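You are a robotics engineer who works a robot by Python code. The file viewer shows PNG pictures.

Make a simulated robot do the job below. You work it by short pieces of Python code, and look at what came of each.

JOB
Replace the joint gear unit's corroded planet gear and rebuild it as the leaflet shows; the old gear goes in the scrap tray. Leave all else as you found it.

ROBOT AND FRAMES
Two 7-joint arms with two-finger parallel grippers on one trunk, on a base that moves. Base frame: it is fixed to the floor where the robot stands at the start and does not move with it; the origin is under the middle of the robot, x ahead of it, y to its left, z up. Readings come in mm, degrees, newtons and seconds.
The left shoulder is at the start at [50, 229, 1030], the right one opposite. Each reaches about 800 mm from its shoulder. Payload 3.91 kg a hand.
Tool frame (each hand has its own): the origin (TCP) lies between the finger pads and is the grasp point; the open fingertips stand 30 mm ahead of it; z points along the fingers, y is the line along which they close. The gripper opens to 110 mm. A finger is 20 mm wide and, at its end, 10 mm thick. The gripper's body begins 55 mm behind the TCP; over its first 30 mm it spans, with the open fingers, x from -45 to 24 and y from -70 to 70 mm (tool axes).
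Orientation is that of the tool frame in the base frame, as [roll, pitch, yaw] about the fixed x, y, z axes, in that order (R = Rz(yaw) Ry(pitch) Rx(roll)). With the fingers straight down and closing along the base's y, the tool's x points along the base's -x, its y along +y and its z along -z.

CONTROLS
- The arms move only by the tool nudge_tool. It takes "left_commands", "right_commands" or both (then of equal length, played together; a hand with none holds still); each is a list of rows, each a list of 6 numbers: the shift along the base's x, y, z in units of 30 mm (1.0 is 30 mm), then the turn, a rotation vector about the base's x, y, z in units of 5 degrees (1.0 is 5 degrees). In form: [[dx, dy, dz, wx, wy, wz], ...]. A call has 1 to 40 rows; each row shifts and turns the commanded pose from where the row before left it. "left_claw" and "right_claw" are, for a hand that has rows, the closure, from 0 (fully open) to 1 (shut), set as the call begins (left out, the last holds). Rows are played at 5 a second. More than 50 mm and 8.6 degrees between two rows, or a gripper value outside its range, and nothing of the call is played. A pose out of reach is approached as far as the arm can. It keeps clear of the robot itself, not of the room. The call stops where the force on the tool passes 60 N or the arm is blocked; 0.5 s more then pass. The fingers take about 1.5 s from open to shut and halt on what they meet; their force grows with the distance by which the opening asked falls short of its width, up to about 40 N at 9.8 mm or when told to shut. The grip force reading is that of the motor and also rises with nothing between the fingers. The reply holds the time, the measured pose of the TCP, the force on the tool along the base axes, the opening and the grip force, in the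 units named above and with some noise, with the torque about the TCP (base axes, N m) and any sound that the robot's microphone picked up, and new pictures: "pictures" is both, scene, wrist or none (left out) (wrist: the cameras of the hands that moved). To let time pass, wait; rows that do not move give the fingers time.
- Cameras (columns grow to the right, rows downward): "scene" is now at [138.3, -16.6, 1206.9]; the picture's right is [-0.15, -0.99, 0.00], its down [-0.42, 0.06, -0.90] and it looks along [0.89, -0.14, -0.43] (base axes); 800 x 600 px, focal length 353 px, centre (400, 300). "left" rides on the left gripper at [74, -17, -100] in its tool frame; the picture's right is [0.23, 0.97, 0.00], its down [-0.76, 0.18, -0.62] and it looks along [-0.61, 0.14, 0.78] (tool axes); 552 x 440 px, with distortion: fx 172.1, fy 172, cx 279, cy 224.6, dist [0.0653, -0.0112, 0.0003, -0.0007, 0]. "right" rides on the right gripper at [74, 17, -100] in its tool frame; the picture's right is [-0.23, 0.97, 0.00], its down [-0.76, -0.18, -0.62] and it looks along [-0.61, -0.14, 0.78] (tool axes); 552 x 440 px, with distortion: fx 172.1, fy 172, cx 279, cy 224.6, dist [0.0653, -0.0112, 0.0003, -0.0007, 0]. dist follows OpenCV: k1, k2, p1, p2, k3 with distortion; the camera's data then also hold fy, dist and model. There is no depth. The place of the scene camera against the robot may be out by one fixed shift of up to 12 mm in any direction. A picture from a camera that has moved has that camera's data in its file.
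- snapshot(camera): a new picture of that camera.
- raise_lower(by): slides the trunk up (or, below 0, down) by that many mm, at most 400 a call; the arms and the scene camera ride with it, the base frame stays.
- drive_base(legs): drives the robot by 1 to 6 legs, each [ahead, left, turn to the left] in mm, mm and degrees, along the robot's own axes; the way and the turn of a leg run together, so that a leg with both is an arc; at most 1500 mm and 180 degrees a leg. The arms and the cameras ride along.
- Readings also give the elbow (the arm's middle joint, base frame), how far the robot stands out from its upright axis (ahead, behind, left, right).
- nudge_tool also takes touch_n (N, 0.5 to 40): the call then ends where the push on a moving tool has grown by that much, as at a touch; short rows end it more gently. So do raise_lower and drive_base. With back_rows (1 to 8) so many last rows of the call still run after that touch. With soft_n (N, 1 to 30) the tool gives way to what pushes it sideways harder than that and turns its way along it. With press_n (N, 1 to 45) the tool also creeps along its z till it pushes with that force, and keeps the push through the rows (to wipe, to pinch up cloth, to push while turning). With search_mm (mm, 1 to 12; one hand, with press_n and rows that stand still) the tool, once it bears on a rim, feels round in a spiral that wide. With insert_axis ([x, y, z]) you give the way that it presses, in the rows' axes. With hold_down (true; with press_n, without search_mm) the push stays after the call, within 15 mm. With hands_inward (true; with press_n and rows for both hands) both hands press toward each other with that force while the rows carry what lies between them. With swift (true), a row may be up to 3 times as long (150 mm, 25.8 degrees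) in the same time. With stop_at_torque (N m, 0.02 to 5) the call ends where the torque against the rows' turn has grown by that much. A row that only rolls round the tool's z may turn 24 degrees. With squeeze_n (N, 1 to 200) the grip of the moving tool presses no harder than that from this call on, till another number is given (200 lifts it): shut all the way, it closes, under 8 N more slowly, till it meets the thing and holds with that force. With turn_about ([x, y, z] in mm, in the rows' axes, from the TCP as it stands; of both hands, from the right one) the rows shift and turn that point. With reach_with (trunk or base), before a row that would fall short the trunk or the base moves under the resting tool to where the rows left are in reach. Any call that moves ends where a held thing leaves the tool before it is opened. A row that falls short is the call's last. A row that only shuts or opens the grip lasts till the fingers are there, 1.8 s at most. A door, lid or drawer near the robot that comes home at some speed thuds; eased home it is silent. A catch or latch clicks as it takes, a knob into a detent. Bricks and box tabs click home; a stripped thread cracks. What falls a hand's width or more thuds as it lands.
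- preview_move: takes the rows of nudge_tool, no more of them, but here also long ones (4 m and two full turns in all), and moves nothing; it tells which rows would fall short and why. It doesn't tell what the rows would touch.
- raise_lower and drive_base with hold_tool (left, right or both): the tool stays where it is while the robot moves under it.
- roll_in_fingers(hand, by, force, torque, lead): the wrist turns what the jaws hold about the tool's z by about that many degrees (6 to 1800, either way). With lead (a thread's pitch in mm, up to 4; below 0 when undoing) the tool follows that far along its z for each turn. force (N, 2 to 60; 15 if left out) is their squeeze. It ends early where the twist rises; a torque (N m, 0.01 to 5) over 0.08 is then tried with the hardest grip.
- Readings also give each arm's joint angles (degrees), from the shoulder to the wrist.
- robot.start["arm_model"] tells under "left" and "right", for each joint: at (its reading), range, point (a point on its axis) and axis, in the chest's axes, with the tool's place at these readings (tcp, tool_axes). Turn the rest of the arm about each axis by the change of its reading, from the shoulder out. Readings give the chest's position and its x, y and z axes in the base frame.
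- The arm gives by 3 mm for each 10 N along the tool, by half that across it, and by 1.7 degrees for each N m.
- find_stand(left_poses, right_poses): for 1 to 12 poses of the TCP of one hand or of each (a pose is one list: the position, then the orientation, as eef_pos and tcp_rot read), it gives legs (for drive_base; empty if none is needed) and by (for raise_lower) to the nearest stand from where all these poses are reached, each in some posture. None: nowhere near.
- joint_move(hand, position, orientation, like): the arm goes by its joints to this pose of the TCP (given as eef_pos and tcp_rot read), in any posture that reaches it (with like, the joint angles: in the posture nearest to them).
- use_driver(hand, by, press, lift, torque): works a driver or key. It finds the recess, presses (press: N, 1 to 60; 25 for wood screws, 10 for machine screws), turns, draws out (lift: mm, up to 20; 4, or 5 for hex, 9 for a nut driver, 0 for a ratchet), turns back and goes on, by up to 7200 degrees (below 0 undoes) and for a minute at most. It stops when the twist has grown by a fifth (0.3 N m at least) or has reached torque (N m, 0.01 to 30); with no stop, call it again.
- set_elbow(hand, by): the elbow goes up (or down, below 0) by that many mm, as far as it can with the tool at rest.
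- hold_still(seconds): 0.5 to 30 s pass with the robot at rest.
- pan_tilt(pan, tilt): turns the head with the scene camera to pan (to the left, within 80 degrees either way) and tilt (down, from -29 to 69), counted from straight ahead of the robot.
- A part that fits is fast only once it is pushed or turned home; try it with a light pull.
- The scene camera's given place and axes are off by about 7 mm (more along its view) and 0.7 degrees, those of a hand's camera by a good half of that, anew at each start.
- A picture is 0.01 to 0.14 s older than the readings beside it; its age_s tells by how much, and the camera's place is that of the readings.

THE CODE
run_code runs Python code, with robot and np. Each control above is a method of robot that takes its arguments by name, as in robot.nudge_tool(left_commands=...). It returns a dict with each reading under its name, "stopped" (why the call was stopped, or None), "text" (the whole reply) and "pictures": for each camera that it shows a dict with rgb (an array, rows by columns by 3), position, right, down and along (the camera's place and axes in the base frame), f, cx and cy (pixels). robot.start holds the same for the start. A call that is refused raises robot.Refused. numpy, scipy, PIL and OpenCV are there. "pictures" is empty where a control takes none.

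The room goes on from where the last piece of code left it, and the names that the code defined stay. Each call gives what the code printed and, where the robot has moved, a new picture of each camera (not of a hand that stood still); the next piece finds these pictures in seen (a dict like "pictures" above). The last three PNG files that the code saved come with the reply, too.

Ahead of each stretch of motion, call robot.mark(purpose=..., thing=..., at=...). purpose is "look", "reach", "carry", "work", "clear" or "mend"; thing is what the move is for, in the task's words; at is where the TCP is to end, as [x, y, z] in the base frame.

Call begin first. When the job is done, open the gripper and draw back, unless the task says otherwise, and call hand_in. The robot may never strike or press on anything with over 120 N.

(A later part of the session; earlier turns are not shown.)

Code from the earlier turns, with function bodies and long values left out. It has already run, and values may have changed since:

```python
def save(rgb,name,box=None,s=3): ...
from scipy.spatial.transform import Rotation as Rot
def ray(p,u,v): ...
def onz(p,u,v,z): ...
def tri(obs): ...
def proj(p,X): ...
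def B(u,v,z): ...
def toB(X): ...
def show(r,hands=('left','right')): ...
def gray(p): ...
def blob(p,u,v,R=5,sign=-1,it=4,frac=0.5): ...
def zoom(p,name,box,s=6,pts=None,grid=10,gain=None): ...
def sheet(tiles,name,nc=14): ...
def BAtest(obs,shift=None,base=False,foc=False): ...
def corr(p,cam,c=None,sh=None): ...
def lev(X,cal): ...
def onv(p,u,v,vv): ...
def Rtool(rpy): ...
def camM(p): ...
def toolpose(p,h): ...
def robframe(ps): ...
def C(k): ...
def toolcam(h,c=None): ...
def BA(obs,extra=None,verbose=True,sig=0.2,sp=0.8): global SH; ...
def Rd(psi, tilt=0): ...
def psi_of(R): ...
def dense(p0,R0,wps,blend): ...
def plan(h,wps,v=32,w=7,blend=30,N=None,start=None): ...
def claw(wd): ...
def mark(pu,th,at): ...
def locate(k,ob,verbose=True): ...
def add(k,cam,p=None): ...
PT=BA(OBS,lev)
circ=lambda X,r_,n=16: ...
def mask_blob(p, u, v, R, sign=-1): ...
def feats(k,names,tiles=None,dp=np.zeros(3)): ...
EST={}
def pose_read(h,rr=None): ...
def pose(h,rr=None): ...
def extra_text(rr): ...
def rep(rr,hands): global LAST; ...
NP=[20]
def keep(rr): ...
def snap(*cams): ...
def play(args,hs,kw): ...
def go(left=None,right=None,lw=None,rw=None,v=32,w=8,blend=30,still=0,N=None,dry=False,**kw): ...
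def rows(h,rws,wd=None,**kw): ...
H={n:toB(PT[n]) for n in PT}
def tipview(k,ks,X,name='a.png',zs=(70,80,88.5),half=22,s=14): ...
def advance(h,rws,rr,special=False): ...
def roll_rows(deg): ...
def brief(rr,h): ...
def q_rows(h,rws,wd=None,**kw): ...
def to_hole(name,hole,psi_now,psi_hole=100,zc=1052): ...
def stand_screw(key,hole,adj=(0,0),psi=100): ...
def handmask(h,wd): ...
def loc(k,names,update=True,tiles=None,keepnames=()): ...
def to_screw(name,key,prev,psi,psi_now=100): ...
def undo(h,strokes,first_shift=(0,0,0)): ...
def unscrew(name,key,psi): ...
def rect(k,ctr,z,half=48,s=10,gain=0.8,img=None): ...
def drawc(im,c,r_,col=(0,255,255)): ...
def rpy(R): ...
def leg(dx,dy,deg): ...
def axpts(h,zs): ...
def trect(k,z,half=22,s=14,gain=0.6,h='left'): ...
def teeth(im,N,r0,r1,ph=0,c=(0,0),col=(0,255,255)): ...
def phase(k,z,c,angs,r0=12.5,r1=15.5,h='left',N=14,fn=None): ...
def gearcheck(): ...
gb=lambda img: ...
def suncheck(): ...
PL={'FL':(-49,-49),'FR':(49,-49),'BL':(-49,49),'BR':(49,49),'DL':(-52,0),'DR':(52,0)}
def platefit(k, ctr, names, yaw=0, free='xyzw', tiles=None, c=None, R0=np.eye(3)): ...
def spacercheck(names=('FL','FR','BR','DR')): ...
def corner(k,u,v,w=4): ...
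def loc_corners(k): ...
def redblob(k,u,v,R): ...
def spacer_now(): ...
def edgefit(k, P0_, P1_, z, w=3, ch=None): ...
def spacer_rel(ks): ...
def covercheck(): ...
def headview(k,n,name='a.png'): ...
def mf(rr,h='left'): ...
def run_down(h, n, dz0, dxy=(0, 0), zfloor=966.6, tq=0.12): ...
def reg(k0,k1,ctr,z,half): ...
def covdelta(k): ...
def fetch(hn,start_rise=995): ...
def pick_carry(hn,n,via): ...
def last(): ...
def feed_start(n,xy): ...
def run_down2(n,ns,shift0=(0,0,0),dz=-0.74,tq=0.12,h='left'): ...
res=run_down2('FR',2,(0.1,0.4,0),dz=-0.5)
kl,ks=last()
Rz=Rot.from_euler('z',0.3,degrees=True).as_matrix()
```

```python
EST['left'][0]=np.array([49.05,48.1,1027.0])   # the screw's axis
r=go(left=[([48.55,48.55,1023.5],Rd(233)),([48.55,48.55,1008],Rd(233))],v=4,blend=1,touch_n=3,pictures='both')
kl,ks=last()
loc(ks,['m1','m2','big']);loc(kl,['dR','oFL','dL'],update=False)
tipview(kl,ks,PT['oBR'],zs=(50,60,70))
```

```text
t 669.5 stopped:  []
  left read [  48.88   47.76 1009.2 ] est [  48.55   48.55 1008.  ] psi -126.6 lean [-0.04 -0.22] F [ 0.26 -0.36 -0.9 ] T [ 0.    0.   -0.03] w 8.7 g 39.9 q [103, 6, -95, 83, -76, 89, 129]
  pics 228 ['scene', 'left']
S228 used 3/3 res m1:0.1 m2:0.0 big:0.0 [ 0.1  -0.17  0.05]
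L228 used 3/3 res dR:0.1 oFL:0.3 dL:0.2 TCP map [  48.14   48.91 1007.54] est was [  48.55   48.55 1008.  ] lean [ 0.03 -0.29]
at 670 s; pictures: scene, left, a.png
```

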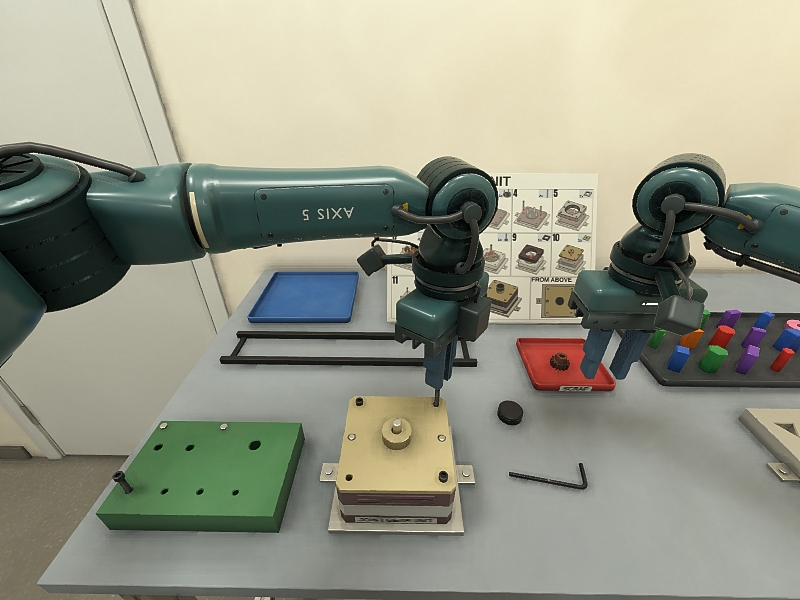

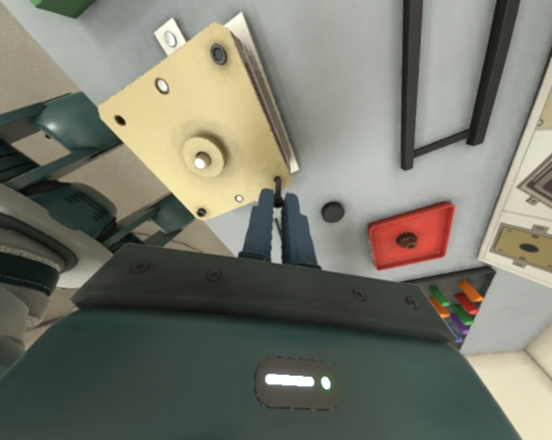

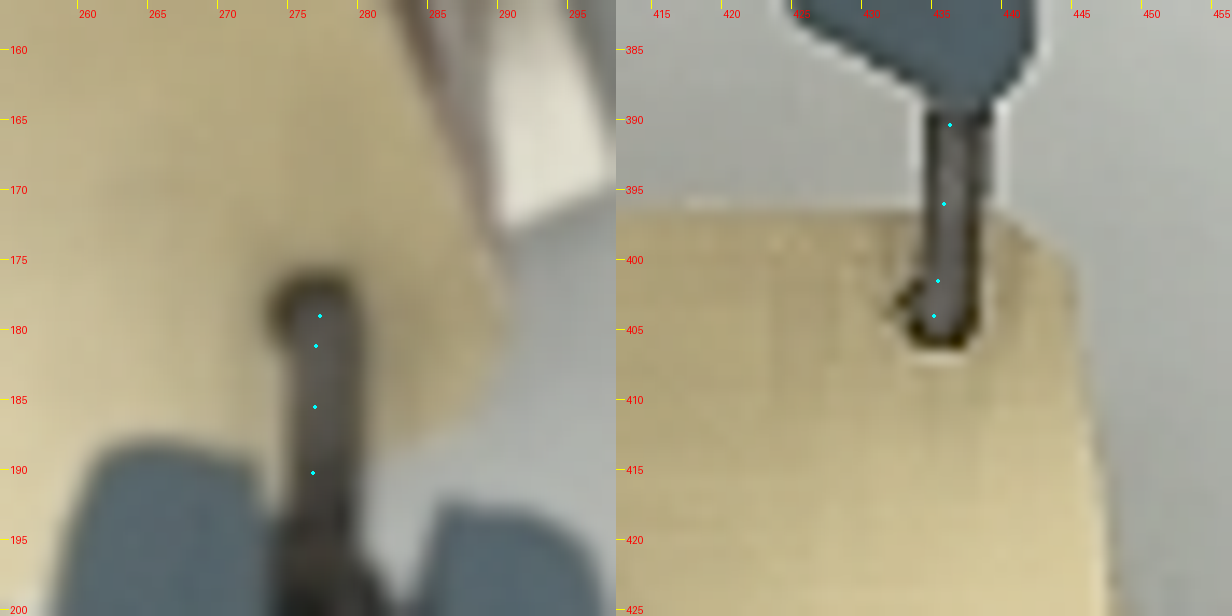

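```python
EST['left'][0]=np.array([48.85,48.85,1007.8])
t=feed_start('BR',(48.7,48.7))
```

```text
t 671.5 stopped:  []
  left read [ 47.38  47.6  975.  ] est [ 48.7  48.7 975. ] psi -126.6 lean [-0.04 -0.22] F [-0.03 -1.63  0.7 ] T [-0.    0.01  0.  ] w 8.7 g 40.2 q [100, 7, -97, 84, -79, 86, 130]
t 673.5 stopped: stopped in row 8 (left hand): the force on the tool changed by as much as was asked; the commanded pose now li []
  left read [ 48.51  47.49 970.7 ] est [ 48.7  48.7 970.7] psi -127.3 lean [-0.1  0.2] F [-0.22  0.67  0.  ] T [-0.03 -0.01  0.  ] w 8.7 g 40.3 q [100, 7, -97, 85, -80, 85, 130]
t 677.5 stopped:  []
  left read [ 47.63  47.95 969.1 ] est [ 47.63  47.95 969.1 ] psi -35.5 lean [ 0.02 -0.14] Fm [0.48 0.74 3.24] T [-0.01  0.05 -0.01] w 8.7 g 40.5 q [93, 7, -88, 85, -87, 92, -138]
  pics 231 ['scene', 'left']
L231 used 2/2 res dL:0.1 dR:0.2 TCP map [ 49.    48.65 969.66] est was [ 47.63  47.95 969.1 ] lean [-0.    0.04]
at 677 s; pictures: scene, left
```

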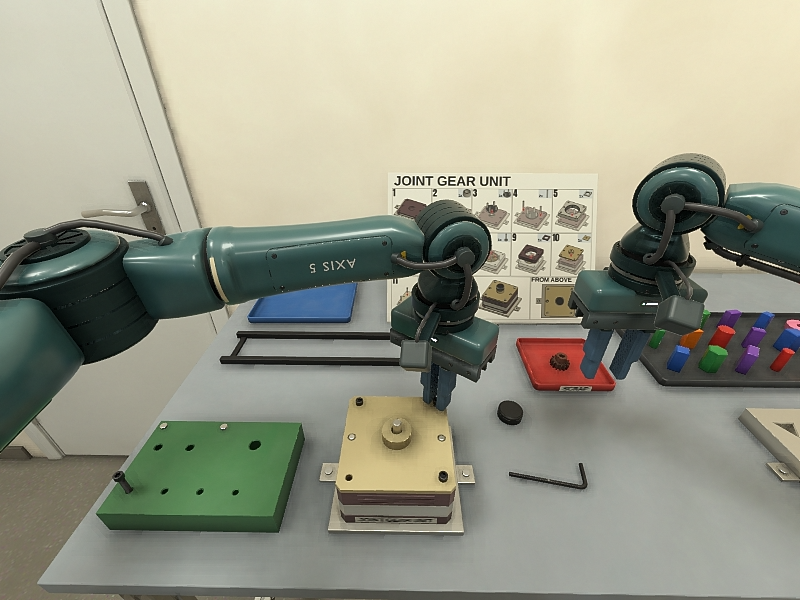

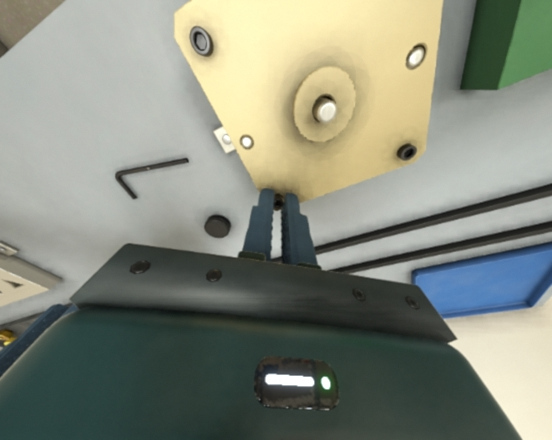

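```python
EST['left'][0]=np.array([48.7,48.6,968.3])
res=run_down2('BR',3,(0,0.1,1.0));print(res)
snap('left','scene');kl,ks=last();loc(kl,['dL','dR','oFL','big','m2'],update=False)
```

```text
t 681.1   [ 47.89  48.2  970.  ] psi -126 F [-0.08 -0.12 -0.4 ] T [-0.03  0.02 -0.02] w 15.7
L232 used 3/3 res dL:0.2 dR:0.3 oFL:0.5 TCP map [ 47.78  48.93 968.77] est was [ 48.7  48.7 969.3] lean [0.11 0.12]
  t 684.8   [ 48.22  47.44 967.5 ] psi -35 F [ 1.03 -3.68 -0.1 ] T [-0.03 -0.01 -0.01] w 8.1
  t 688.2   [ 48.26  48.36 967.8 ] psi -127 F [ 0.31 -0.05  0.  ] T [-0.01 -0.02  0.02] w 16.0
L234 used 2/3 res dL:1.4 dR:0.3 oFL:0.6 TCP map [ 47.77  49.39 967.78] est was [ 48.7   48.7  968.56] lean [-0.08  0.26]
  t 692.4   [ 47.13  47.26 968.1 ] psi -35 F [ 1.4  -0.47  0.6 ] T [ 0.04  0.01 -0.02] w 8.8
  t 696.4   [ 48.07  48.33 968.1 ] psi -127 F [ 0.08  0.72 -0.3 ] T [ 0.03 -0.    0.  ] w 15.9
L236 used 3/3 res dL:0.3 dR:0.1 oFL:0.7 TCP map [ 47.73  49.1  967.47] est was [ 48.7   48.7  967.82] lean [0.04 0.21]
  t 700.0   [ 47.76  47.77 967.7 ] psi -35 F [ 2.1  -2.18  1.  ] T [-0.1  -0.08  0.02] w 8.1
False
L238 used 2/2 res dL:0.3 dR:0.5 TCP map [ 48.47  47.9  967.07] est was [ 48.7   48.7  967.08] lean [ 0.27 -0.01]
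at 700 s; pictures: scene
```

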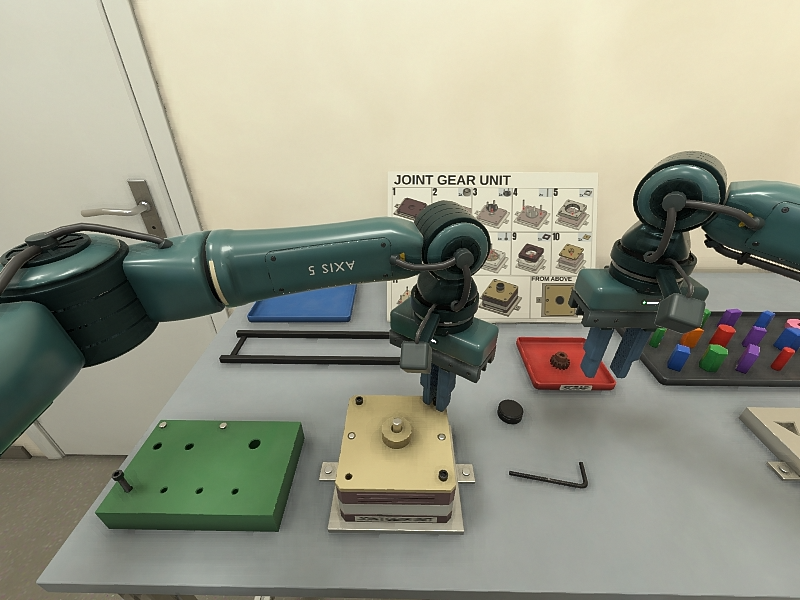

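```python
res=run_down2('BR',2,(0.3,-0.3,0),dz=-0.35);print(res)
snap('left','scene');kl,ks=last();loc(kl,['dL','dR','oFL','big','m2'],update=False)
```

```text
t 703.7   [ 47.51  46.82 968.6 ] psi -127 F [0.38 0.17 0.  ] T [0.02 0.01 0.  ] w 16.4
L239 used 2/3 res dL:1.1 dR:0.4 oFL:0.9 TCP map [ 47.55  49.56 966.85] est was [ 49.    48.4  967.08] lean [-0.07  0.04]
  t 707.5   [ 46.76  46.48 968.3 ] psi -35 F [ 0.9 -3.5  0.4] T [-0.02 -0.    0.01] w 8.7
  t 711.0   [ 48.73  48.04 967.1 ] psi -127 F [ 0.2  -0.57  0.4 ] T [ 0.01 -0.01  0.03] w 15.3
L241 used 3/3 res dL:0.2 dR:0.2 oFL:0.6 TCP map [ 48.89  48.53 966.06] est was [ 49.    48.4  966.73] lean [0.02 0.28]
  t 713.7 stopped in row 10 (left hand): the torque grew by the amount  [ 46.13  47.19 966.2 ] psi 94 F [-0.43  0.13  0.8 ] T [ 0.01 -0.01 -0.01] w 8.6
stopped in row 10 (left hand): the torque grew by the amount asked; the commanded pose is now the measured one
True
L243 used 1/1 res dR:0.0 TCP map [ 48.07  48.83 965.23] est was [ 49.   48.4 966.2] lean [-0.03 -0.15]
at 714 s; pictures: scene, left
```

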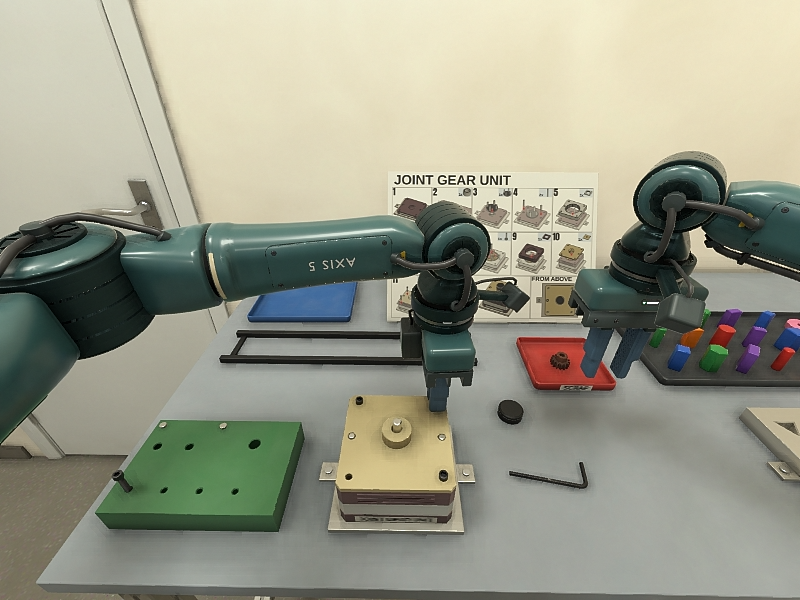

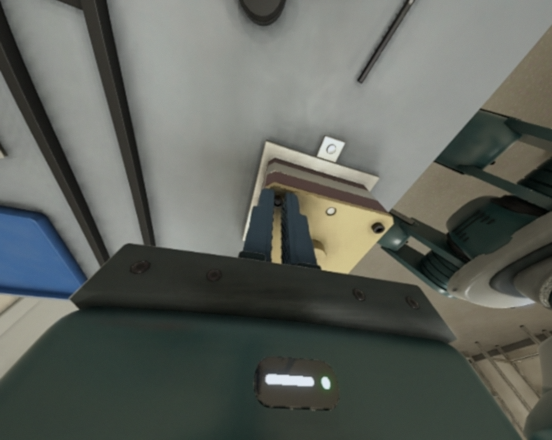

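```python
DONE=['BL','FR','BR']
EST['left'][0]=np.array([48.2,48.4,966.2])
h=H['h1']
go(left=[([48.2,48.4,1003],EST['left'][1]),([h[0],h[1],995],Rd(110)),([h[0],h[1],951],Rd(110))],v=30,blend=14,dry=True)
mark('clear','screw',[48.2,48.4,1003])
r=q_rows('left',[[0,0,0],[0,0,1.5]],wd=18)
t=fetch('h1',1003)
kl,ks=last();loc(ks,['big','h4','h3']);covdelta(ks);rect(ks,(0,0),932.6,half=68,s=5).save('a.png')
```

```text
17 rows every row is in reach
  t 714.8   [ 49.15  47.91 969.4 ] psi 94 F [ 1.24 -1.31 -0.1 ] T [0.01 0.03 0.01] w 18.4
t 718.2 stopped:  []
  left read [-301.37  -46.55  965.2 ] est [-300.4   -45.82  965.03] psi 110.0 lean [-0.22  0.03] F [ 0.54 -0.21  0.1 ] T [ 0.01  0.02 -0.01] w 18.4 g 0.0 q [92, 76, -87, 126, -86, 94, -20]
  pics 245 ['scene', 'left']
L245 used 5/5 res m1:0.2 m2:0.1 h4:0.0 h3:0.2 h2:0.2 TCP map [-300.97  -45.86  964.14] est was [-300.4   -45.82  965.03] lean [-0.29  0.04]
[[277.59 179.6 ]
 [277.19 194.33]
 [276.76 195.21]]
S245 used 3/3 res big:0.1 h4:0.1 h3:0.1 [ 0.35 -0.57  0.68]
S245 tabR(0.47,-0.12) plateFL(0.39,-0.35) FL(0.23,-0.16) FR(0.45,-0.71)? BR(1.07,-0.82)? shaft(0.28,-0.08)?
at 718 s; pictures: scene, left, b.png, a.png
```

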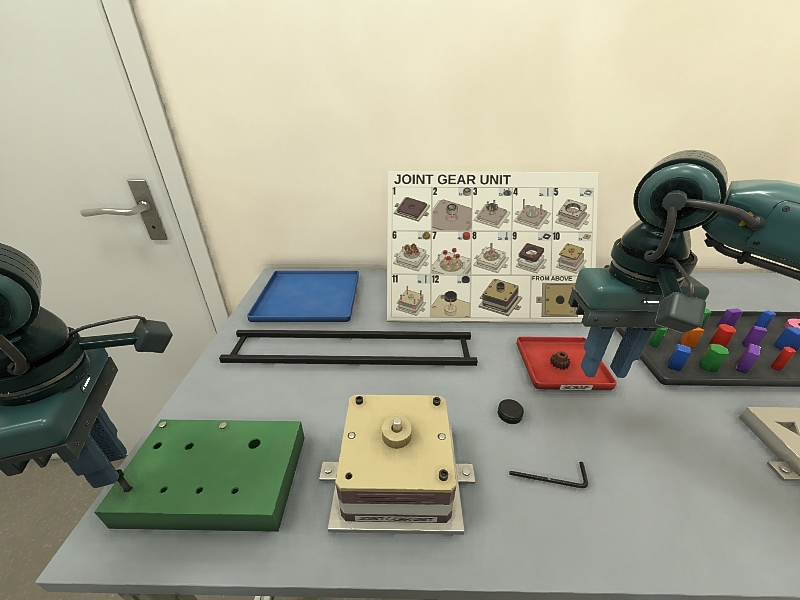

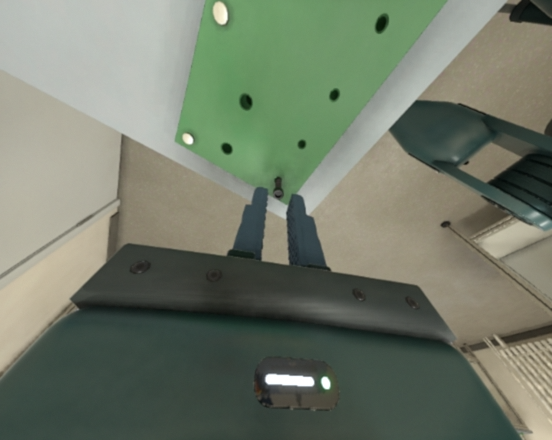

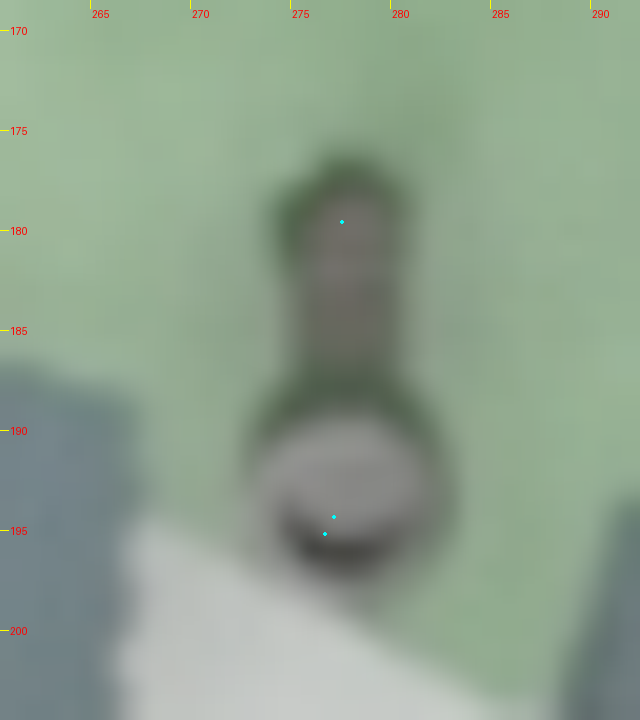

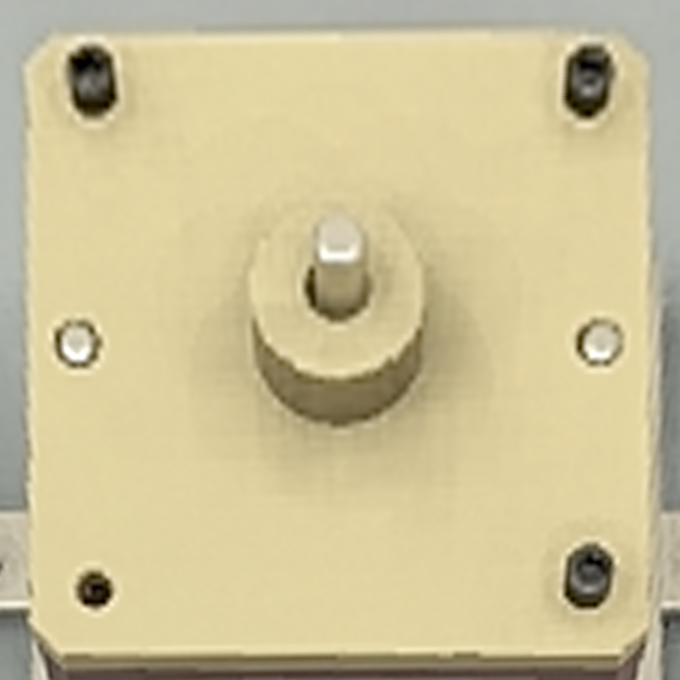

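```python
EST['left'][0]=np.array([-301.1,-45.7,964.3])
t=pick_carry('h1','FL',(-190,-48))
```

```text
t 719.6 stopped:  []
  left read [-300.94  -45.46  951.7 ] est [-300.23  -45.69  951.  ] psi 110.1 lean [-0.26  0.12] F [0.44 0.38 0.7 ] T [ 0.03 -0.    0.02] w 18.4 g 0.1 q [91, 76, -88, 126, -88, 92, -20]
  t 720.4   [-300.84  -45.45  951.6 ] psi 110 F [0.87 0.25 0.1 ] T [-0.01  0.01  0.  ] w 8.4
L247 used 2/2 res m1:0.1 m2:0.1 TCP map [-299.71  -44.94  950.6 ] est was [-300.23  -45.69  951.  ] lean [-0.16  0.18]
t 725.0 stopped:  []
  left read [ -47.96  -51.4  1026.6 ] est [ -49.06  -49.75 1026.09] psi -127.2 lean [0.38 0.34] F [-0.5   0.52 -0.3 ] T [ 0.01  0.04 -0.02] w 8.4 g 40.4 q [110, 28, -93, 117, -72, 88, 141]
  pics 248 ['scene', 'left']
S248 used 3/3 res m1:0.0 m2:0.1 big:0.1 [ 0.35 -0.5   0.48]
L248 used 2/2 res dL:0.1 dR:0.2 TCP map [ -47.42  -48.92 1024.65] est was [ -49.06  -49.75 1026.09] lean [0.22 0.35]
aim [-49.26 -49.47]
at 725 s; pictures: scene, left, a.png
```

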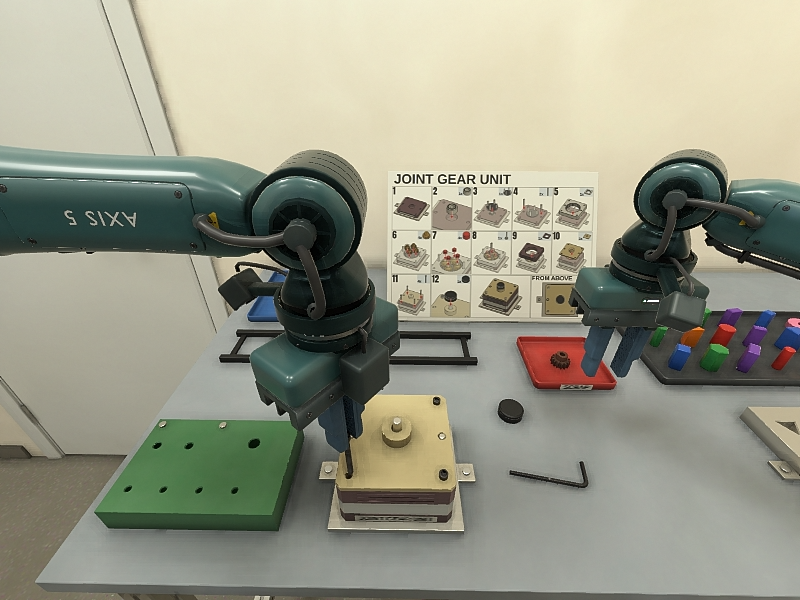

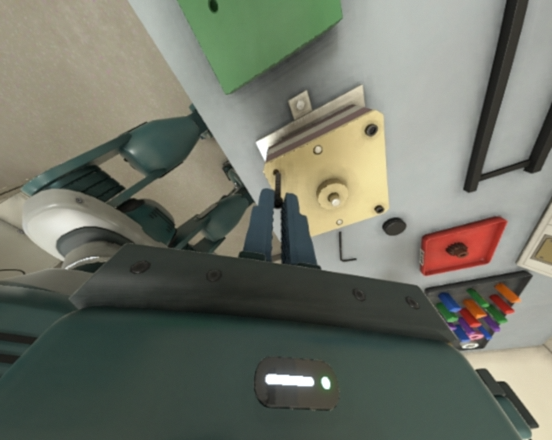

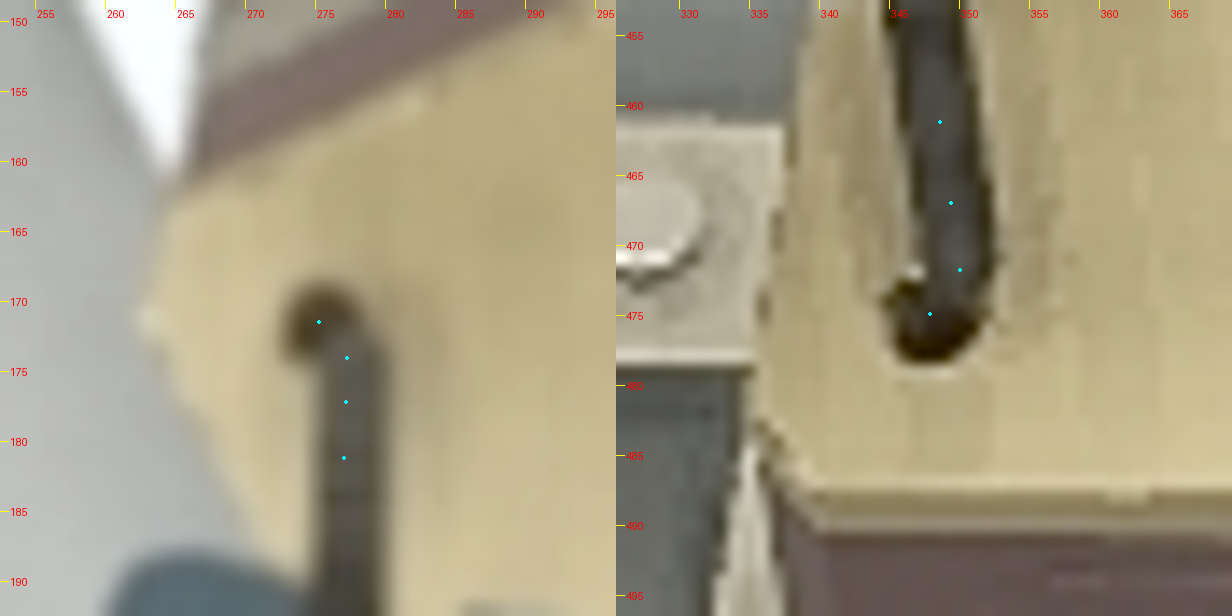

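```python
kl,ks=last()
t,Rt=loc(kl,['dR','dL'],update=False);EST['left']=[t+[-0.1,0.3,0.6],Rt]
r=go(left=[([-49.0,-49.3,1023.0],Rd(233))],v=2,still=1,pictures='both')
kl,ks=last()
loc(ks,['m1','m2','big']);t,Rt=loc(kl,['dR','dL','h4'],update=False)
tipview(kl,ks,PT['oFL'])
```

```text
L248 used 2/2 res dR:0.1 dL:0.1 TCP map [ -48.18  -49.1  1027.14] est was [ -49.06  -49.75 1026.09] lean [0.22 0.35]
t 726.7 stopped:  []
  left read [ -49.61  -49.45 1023.3 ] est [ -49.   -49.3 1023. ] psi -126.8 lean [-0.06 -0.08] F [0.23 1.05 0.6 ] T [-0.02  0.02 -0.01] w 8.4 g 40.1 q [109, 28, -93, 117, -72, 88, 141]
  pics 249 ['scene', 'left']
S249 used 3/3 res m1:0.0 m2:0.1 big:0.1 [ 0.23 -0.29  0.18]
L249 used 2/3 res dR:0.5 dL:0.3 TCP map [ -50.06  -49.59 1022.04] est was [ -49.   -49.3 1023. ] lean [-0.16 -0.1 ]
at 727 s; pictures: scene, left, a.png
```

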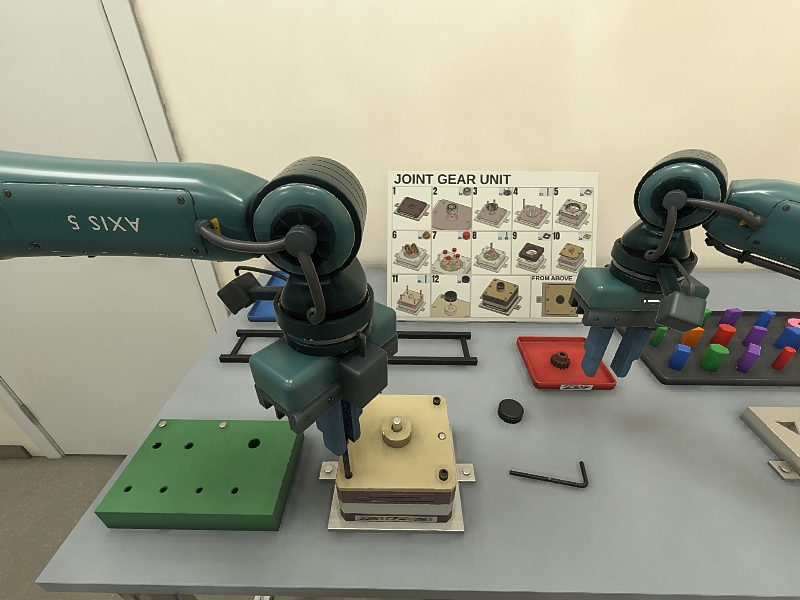

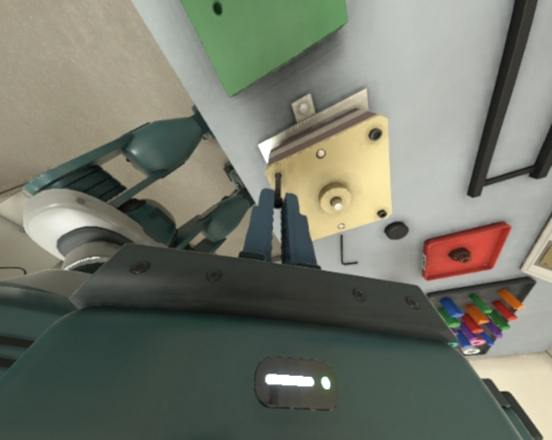

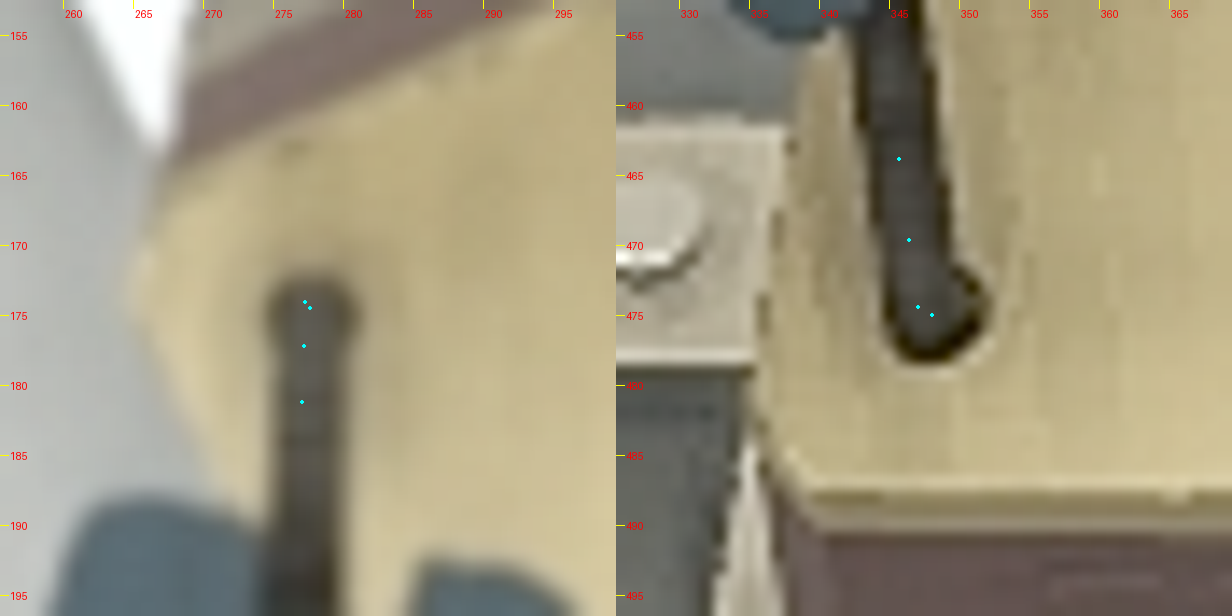

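```python
EST['left'][0]=np.array([-49.8,-49.25,1022.6])
r=go(left=[([-49.35,-49.45,1021.8],Rd(233)),([-49.35,-49.45,1010],Rd(233))],v=3,blend=0.5,touch_n=3,pictures='both')
kl,ks=last();t,Rt=loc(kl,['dR','dL'],update=False)
if not r['stopped']: t=feed_start('FL',(-49.25,-49.35))
```

```text
t 728.4 stopped:  []
  left read [ -49.44  -51.65 1012.3 ] est [ -49.35  -49.45 1010.  ] psi -126.8 lean [-0.06 -0.08] F [-1.02  0.64 -0.5 ] T [ 0.03 -0.01 -0.02] w 8.4 g 40.0 q [108, 28, -94, 118, -74, 87, 142]
  pics 250 ['scene', 'left']
L250 used 2/2 res dR:0.4 dL:0.2 TCP map [ -49.31  -50.07 1010.69] est was [ -49.35  -49.45 1010.  ] lean [-0.16 -0.09]
t 730.7 stopped:  []
  left read [-50.43 -50.6  976.3 ] est [-49.25 -49.35 975.  ] psi -126.8 lean [-0.06 -0.08] F [0.51 0.59 0.6 ] T [ 0.   -0.02  0.02] w 8.4 g 40.2 q [105, 28, -97, 119, -79, 84, 143]
t 732.5 stopped: stopped in row 6 (left hand): the force on the tool changed by as much as was asked; the commanded pose now li []
  left read [-50.12 -50.65 970.2 ] est [-49.25 -49.35 970.2 ] psi -126.8 lean [-0.3  0.1] F [-0.01  3.04  0.1 ] T [ 0.07 -0.01  0.  ] w 8.4 g 40.2 q [104, 27, -98, 119, -80, 83, 143]
t 736.2 stopped:  []
  left read [-50.07 -50.34 970.  ] est [-50.07 -50.34 970.  ] psi -35.0 lean [0.28 0.05] Fm [-0.09  2.55  3.44] T [ 0.05  0.03 -0.02] w 8.5 g 39.7 q [91, 28, -85, 119, -86, 94, -124]
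  pics 253 ['scene', 'left']
L253 used 2/2 res big:0.1 m2:0.1 TCP map [-49.2  -50.23 970.31] est was [-50.07 -50.34 970.  ] lean [0.31 0.06]
at 736 s; pictures: scene, left
```

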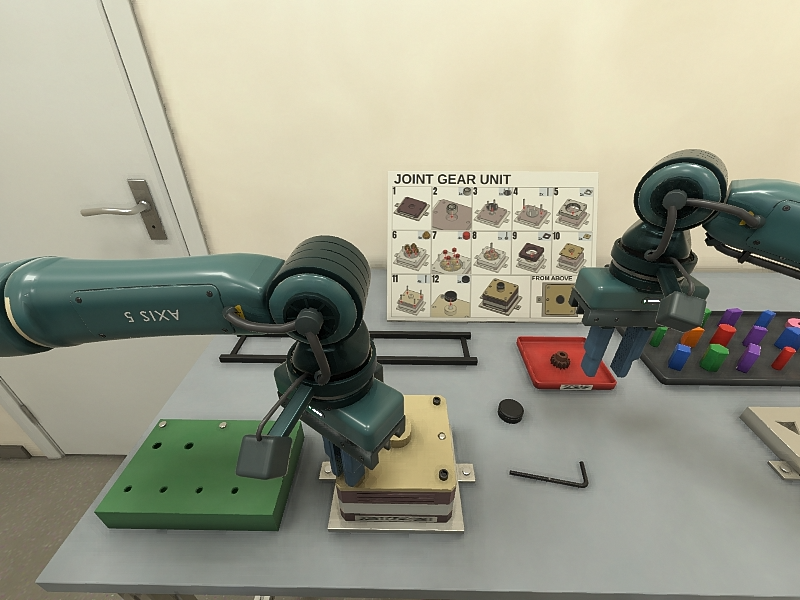

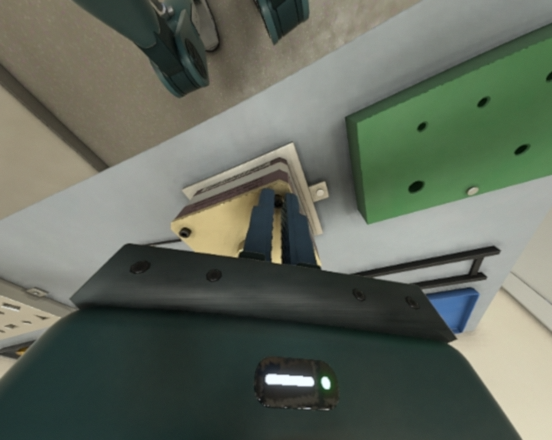

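```python
EST['left'][0]=np.array([-49.3,-50.3,968.8])
res=run_down2('FL',3,(0,0.5,0.5));print(res)
snap('left','scene');kl,ks=last();loc(kl,['dL','dR','big','m2','h4','h3'],update=False)
```

```text
t 740.0   [-50.85 -51.08 968.8 ] psi -127 F [ 0.17 -0.38 -1.2 ] T [-0.01 -0.02  0.  ] w 16.5
L254 used 2/2 res dL:0.3 dR:1.0 TCP map [-50.85 -50.2  969.46] est was [-49.3 -49.8 969.3] lean [ 0.02 -0.1 ]
  t 743.5   [-49.94 -49.91 967.7 ] psi -35 F [1.85 1.63 0.7 ] T [ 0.03 -0.04  0.  ] w 8.6
  t 747.0   [-50.11 -51.26 967.2 ] psi -127 F [-0.26  0.36  0.  ] T [-0.    0.01 -0.02] w 15.6
L256 used 1/2 res dL:0.5 dR:2.5 TCP map [-50.19 -50.21 968.67] est was [-49.3  -49.8  968.56] lean [-0.09 -0.2 ]
  t 750.6   [-50.07 -50.34 967.3 ] psi -35 F [1.42 2.37 0.5 ] T [-0.03 -0.05  0.02] w 8.5
  t 754.5   [-50.77 -50.96 966.7 ] psi -127 F [-0.99  0.44 -0.1 ] T [ 0.   -0.01 -0.03] w 15.6
L258 used 2/2 res dL:0.3 dR:0.9 TCP map [-50.41 -50.17 968.13] est was [-49.3  -49.8  967.82] lean [-0.08 -0.09]
  t 758.2   [-49.13 -49.87 967.3 ] psi -35 F [1.34 2.87 0.9 ] T [ 0.05 -0.07  0.01] w 8.3
False
L260 used 4/4 res big:0.1 m2:0.1 h4:0.1 h3:0.1 TCP map [-48.98 -50.45 966.73] est was [-49.3  -49.8  967.08] lean [ 0.24 -0.01]
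at 758 s; pictures: scene, left
```

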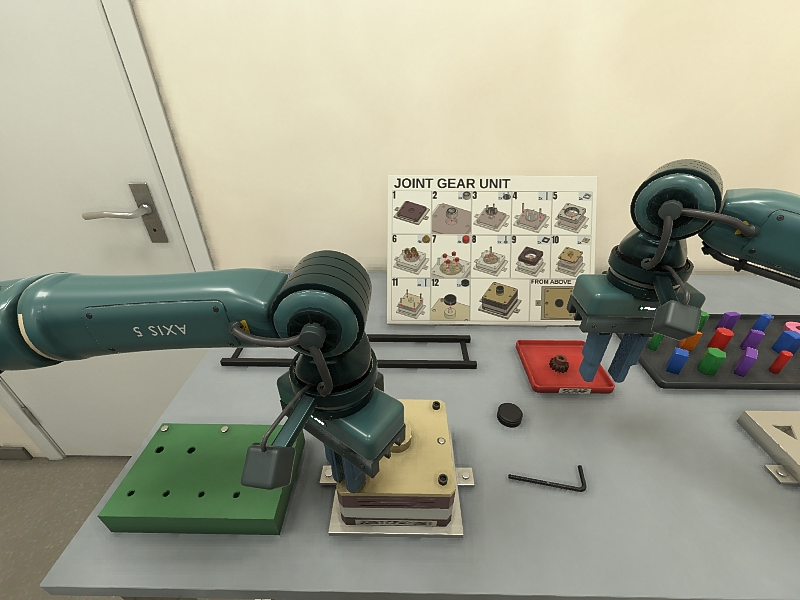

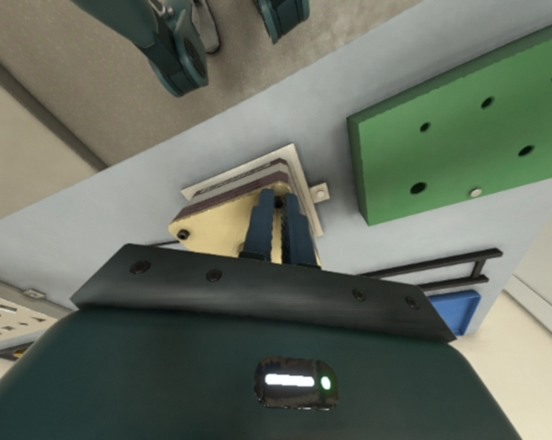

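```python
res=run_down2('FL',2,(0.2,0.4,0),dz=-0.3);print(res)
snap('left','scene');kl,ks=last();loc(kl,['dL','dR','big','m2','h4','h3'],update=False)
```

```text
t 761.7   [-49.8  -51.31 965.5 ] psi -127 F [-0.15  0.28  0.2 ] T [ 0.01 -0.01  0.01] w 15.8
L261 used 1/2 res dL:0.4 dR:2.2 TCP map [-49.76 -50.42 967.37] est was [-49.1  -49.4  967.08] lean [-0.47 -0.16]
  t 764.5 stopped in row 11 (left hand): the torque grew by the amount  [-50.07 -50.94 965.2 ] psi 82 F [0.85 1.56 0.6 ] T [ 0.02 -0.02 -0.01] w 8.5
stopped in row 11 (left hand): the torque grew by the amount asked; the commanded pose is now the measured one
True
L263 used 1/1 res dL:0.0 TCP map [-48.74 -49.05 965.51] est was [-49.1 -49.4 965.2] lean [0.13 0.39]
at 765 s; pictures: scene, left
```

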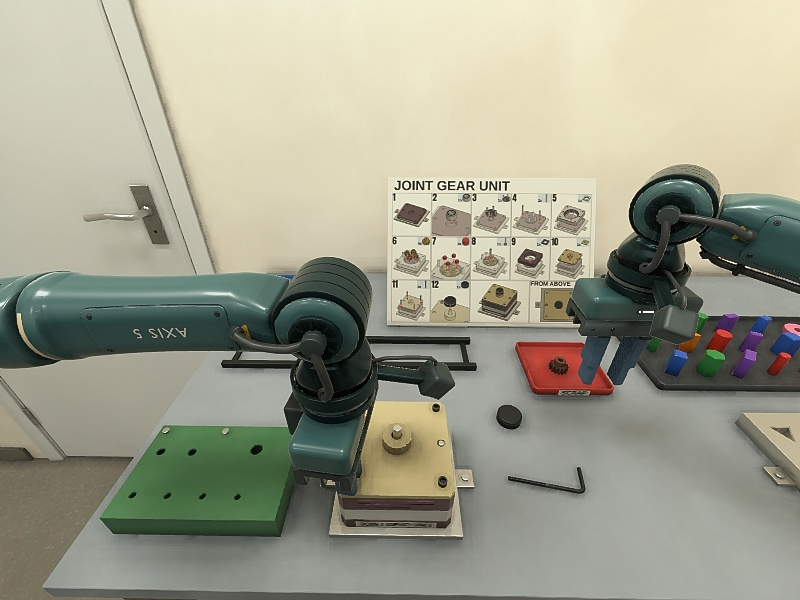

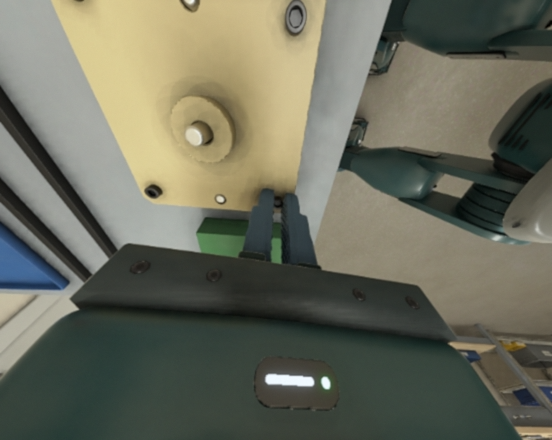

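```python
r=q_rows('left',[[0,0,0,0,0,-8]]+[[0,0,0,0,0,-16]]*6+[[0,0,0,0,0,-8]],stop_at_torque=0.12,pictures='both');print(r['stopped'])
kl,ks=last();loc(ks,['m1','m2','big','h4']);covdelta(ks)
```

```text
t 766.3 stopped in row 5 (left hand): the torque grew by the amount   [-50.07 -49.73 966.6 ] psi 18 F [ 0.63 -0.1   1.  ] T [ 0.03  0.06 -0.08] w 8.4
stopped in row 5 (left hand): the torque grew by the amount asked; the commanded pose is now the measured one
S264 used 4/4 res m1:0.1 m2:0.1 big:0.2 h4:0.2 [-0.17  0.35 -0.61]
S264 tabR(-0.33,0.34)? plateFL(0.16,-0.29) FL(0.85,0.56)? FR(-0.25,-0.69)? BR(0.28,-1.07)? shaft(3.94,8.74)?
at 766 s; pictures: scene, left
```

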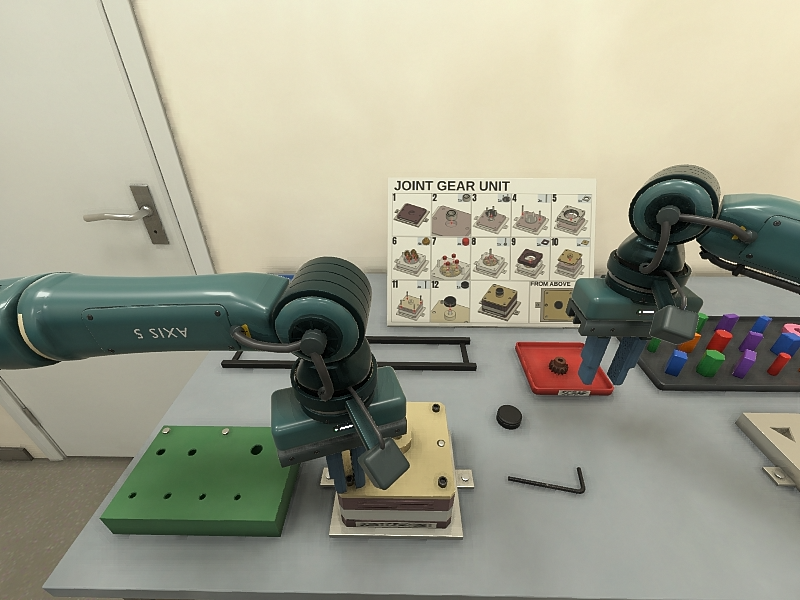

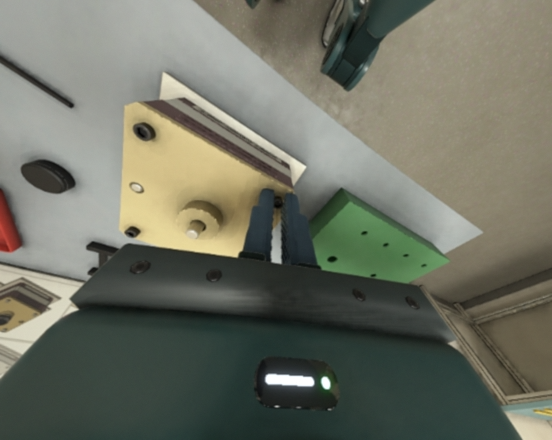

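```python
EST['left'][0]=np.array([-49.3,-49.8,966.2])
mark('clear','screw',[-49.3,-49.8,985])
r=q_rows('left',[[0,0,0],[0,0,2]],wd=17)
mark('reach','screw',[-49.3,48.1,966.5])
r=go(left=[([-49.3,-49.8,982],Rd(28)),([-49.3,0,986],Rd(125)),([-49.3,48.1,984],Rd(223)),([-49.3,48.1,976],Rd(233))],v=20,w=8.4,blend=6,pictures='both')
kl,ks=last();loc(ks,['m1','m2','big','h4']);t,Rt=loc(kl,['big','dL','h4','sFL'],update=False)
tipview(kl,ks,PT['sBL'],zs=(33.2,37.4))
rect(ks,(0,0),932.6,half=68,s=5).save('b.png')
```

```text
t 767.3   [-50.28 -50.88 968.7 ] psi 18 F [-0.15  0.28 -0.7 ] T [-0.02 -0.   -0.01] w 17.3
t 773.4 stopped:  []
  left read [-49.52  47.75 975.9 ] est [-49.33  48.05 975.98] psi -127.1 lean [0.06 0.08] F [ 0.1   0.63 -0.7 ] T [ 0.01 -0.03  0.01] w 17.3 g 0.0 q [94, 24, -90, 98, -87, 91, 126]
  pics 266 ['scene', 'left']
S266 used 4/4 res m1:0.1 m2:0.1 big:0.1 h4:0.1 [ 0.1  -0.25  0.14]
L266 used 3/4 res dL:0.2 h4:0.1 sFL:0.4 TCP map [-50.07  48.74 975.27] est was [-49.33  48.05 975.98] lean [0.09 0.03]
at 773 s; pictures: scene, left, a.png, b.png
```

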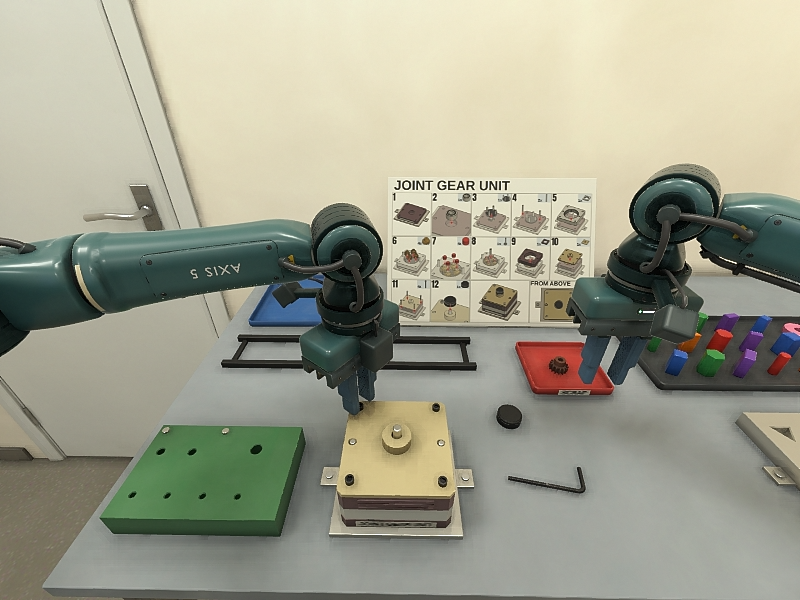

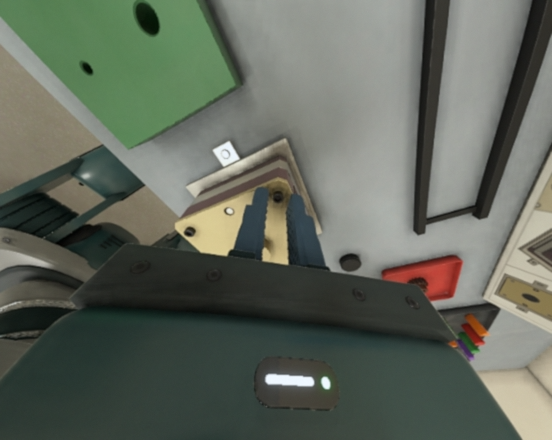

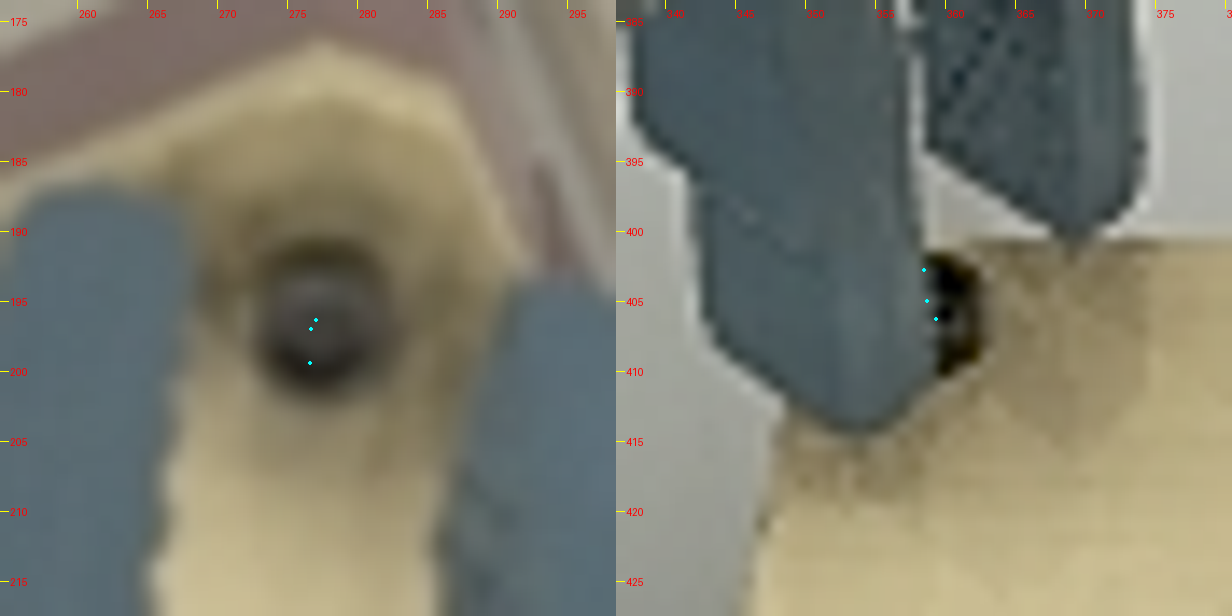

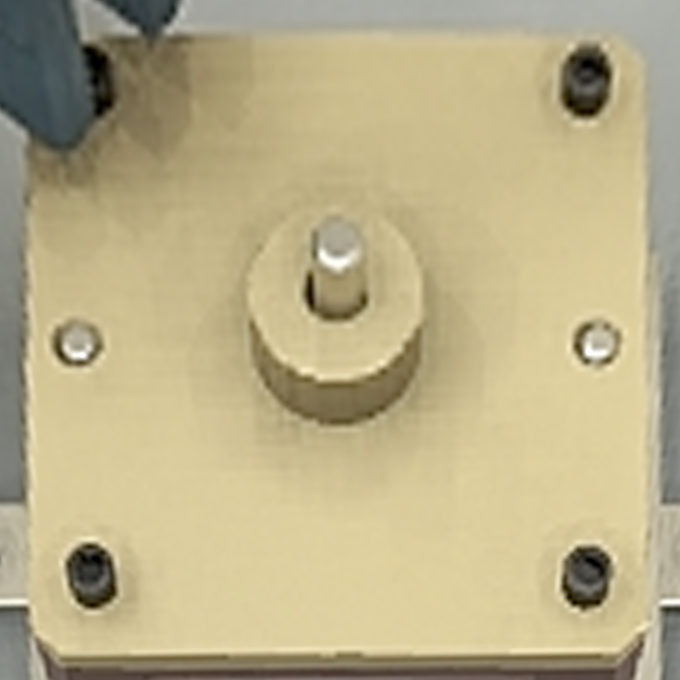

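```python
EST['left'][0]=np.array([-49.9,48.5,975.5])
r=go(left=[([-49.5,48.3,966.7],Rd(233))],v=5,pictures='wrist')
loc('L%d'%NP[0],['big','dL','h4','sFL'],update=False)
mark('work','screw',[-49.5,48.3,966.4])
r=q_rows('left',[[0,0,0]]+roll_rows(-268),wd=0,stop_at_torque=0.12,pictures='both');print(r['stopped'])
```

```text
t 774.5 stopped:  []
  left read [-50.41  48.2  966.5 ] est [-49.5  48.3 966.7] psi -127.1 lean [0.06 0.08] F [-0.43  0.13 -0.3 ] T [-0.03 -0.01  0.02] w 17.3 g 0.1 q [93, 24, -90, 98, -88, 90, 126]
  pics 267 ['left']
L267 used 3/4 res dL:0.2 h4:0.1 sFL:0.5 TCP map [-50.43  49.24 966.2 ] est was [-49.5  48.3 966.7] lean [0.09 0.1 ]
  t 777.0 stopped in row 7 (left hand): the torque grew by the amount   [-49.66  47.42 967.  ] psi 140 F [-0.53  0.11  0.2 ] T [-0.04  0.01 -0.02] w 8.2
stopped in row 7 (left hand): the torque grew by the amount asked; the commanded pose is now the measured one
at 777 s; pictures: scene, left
```

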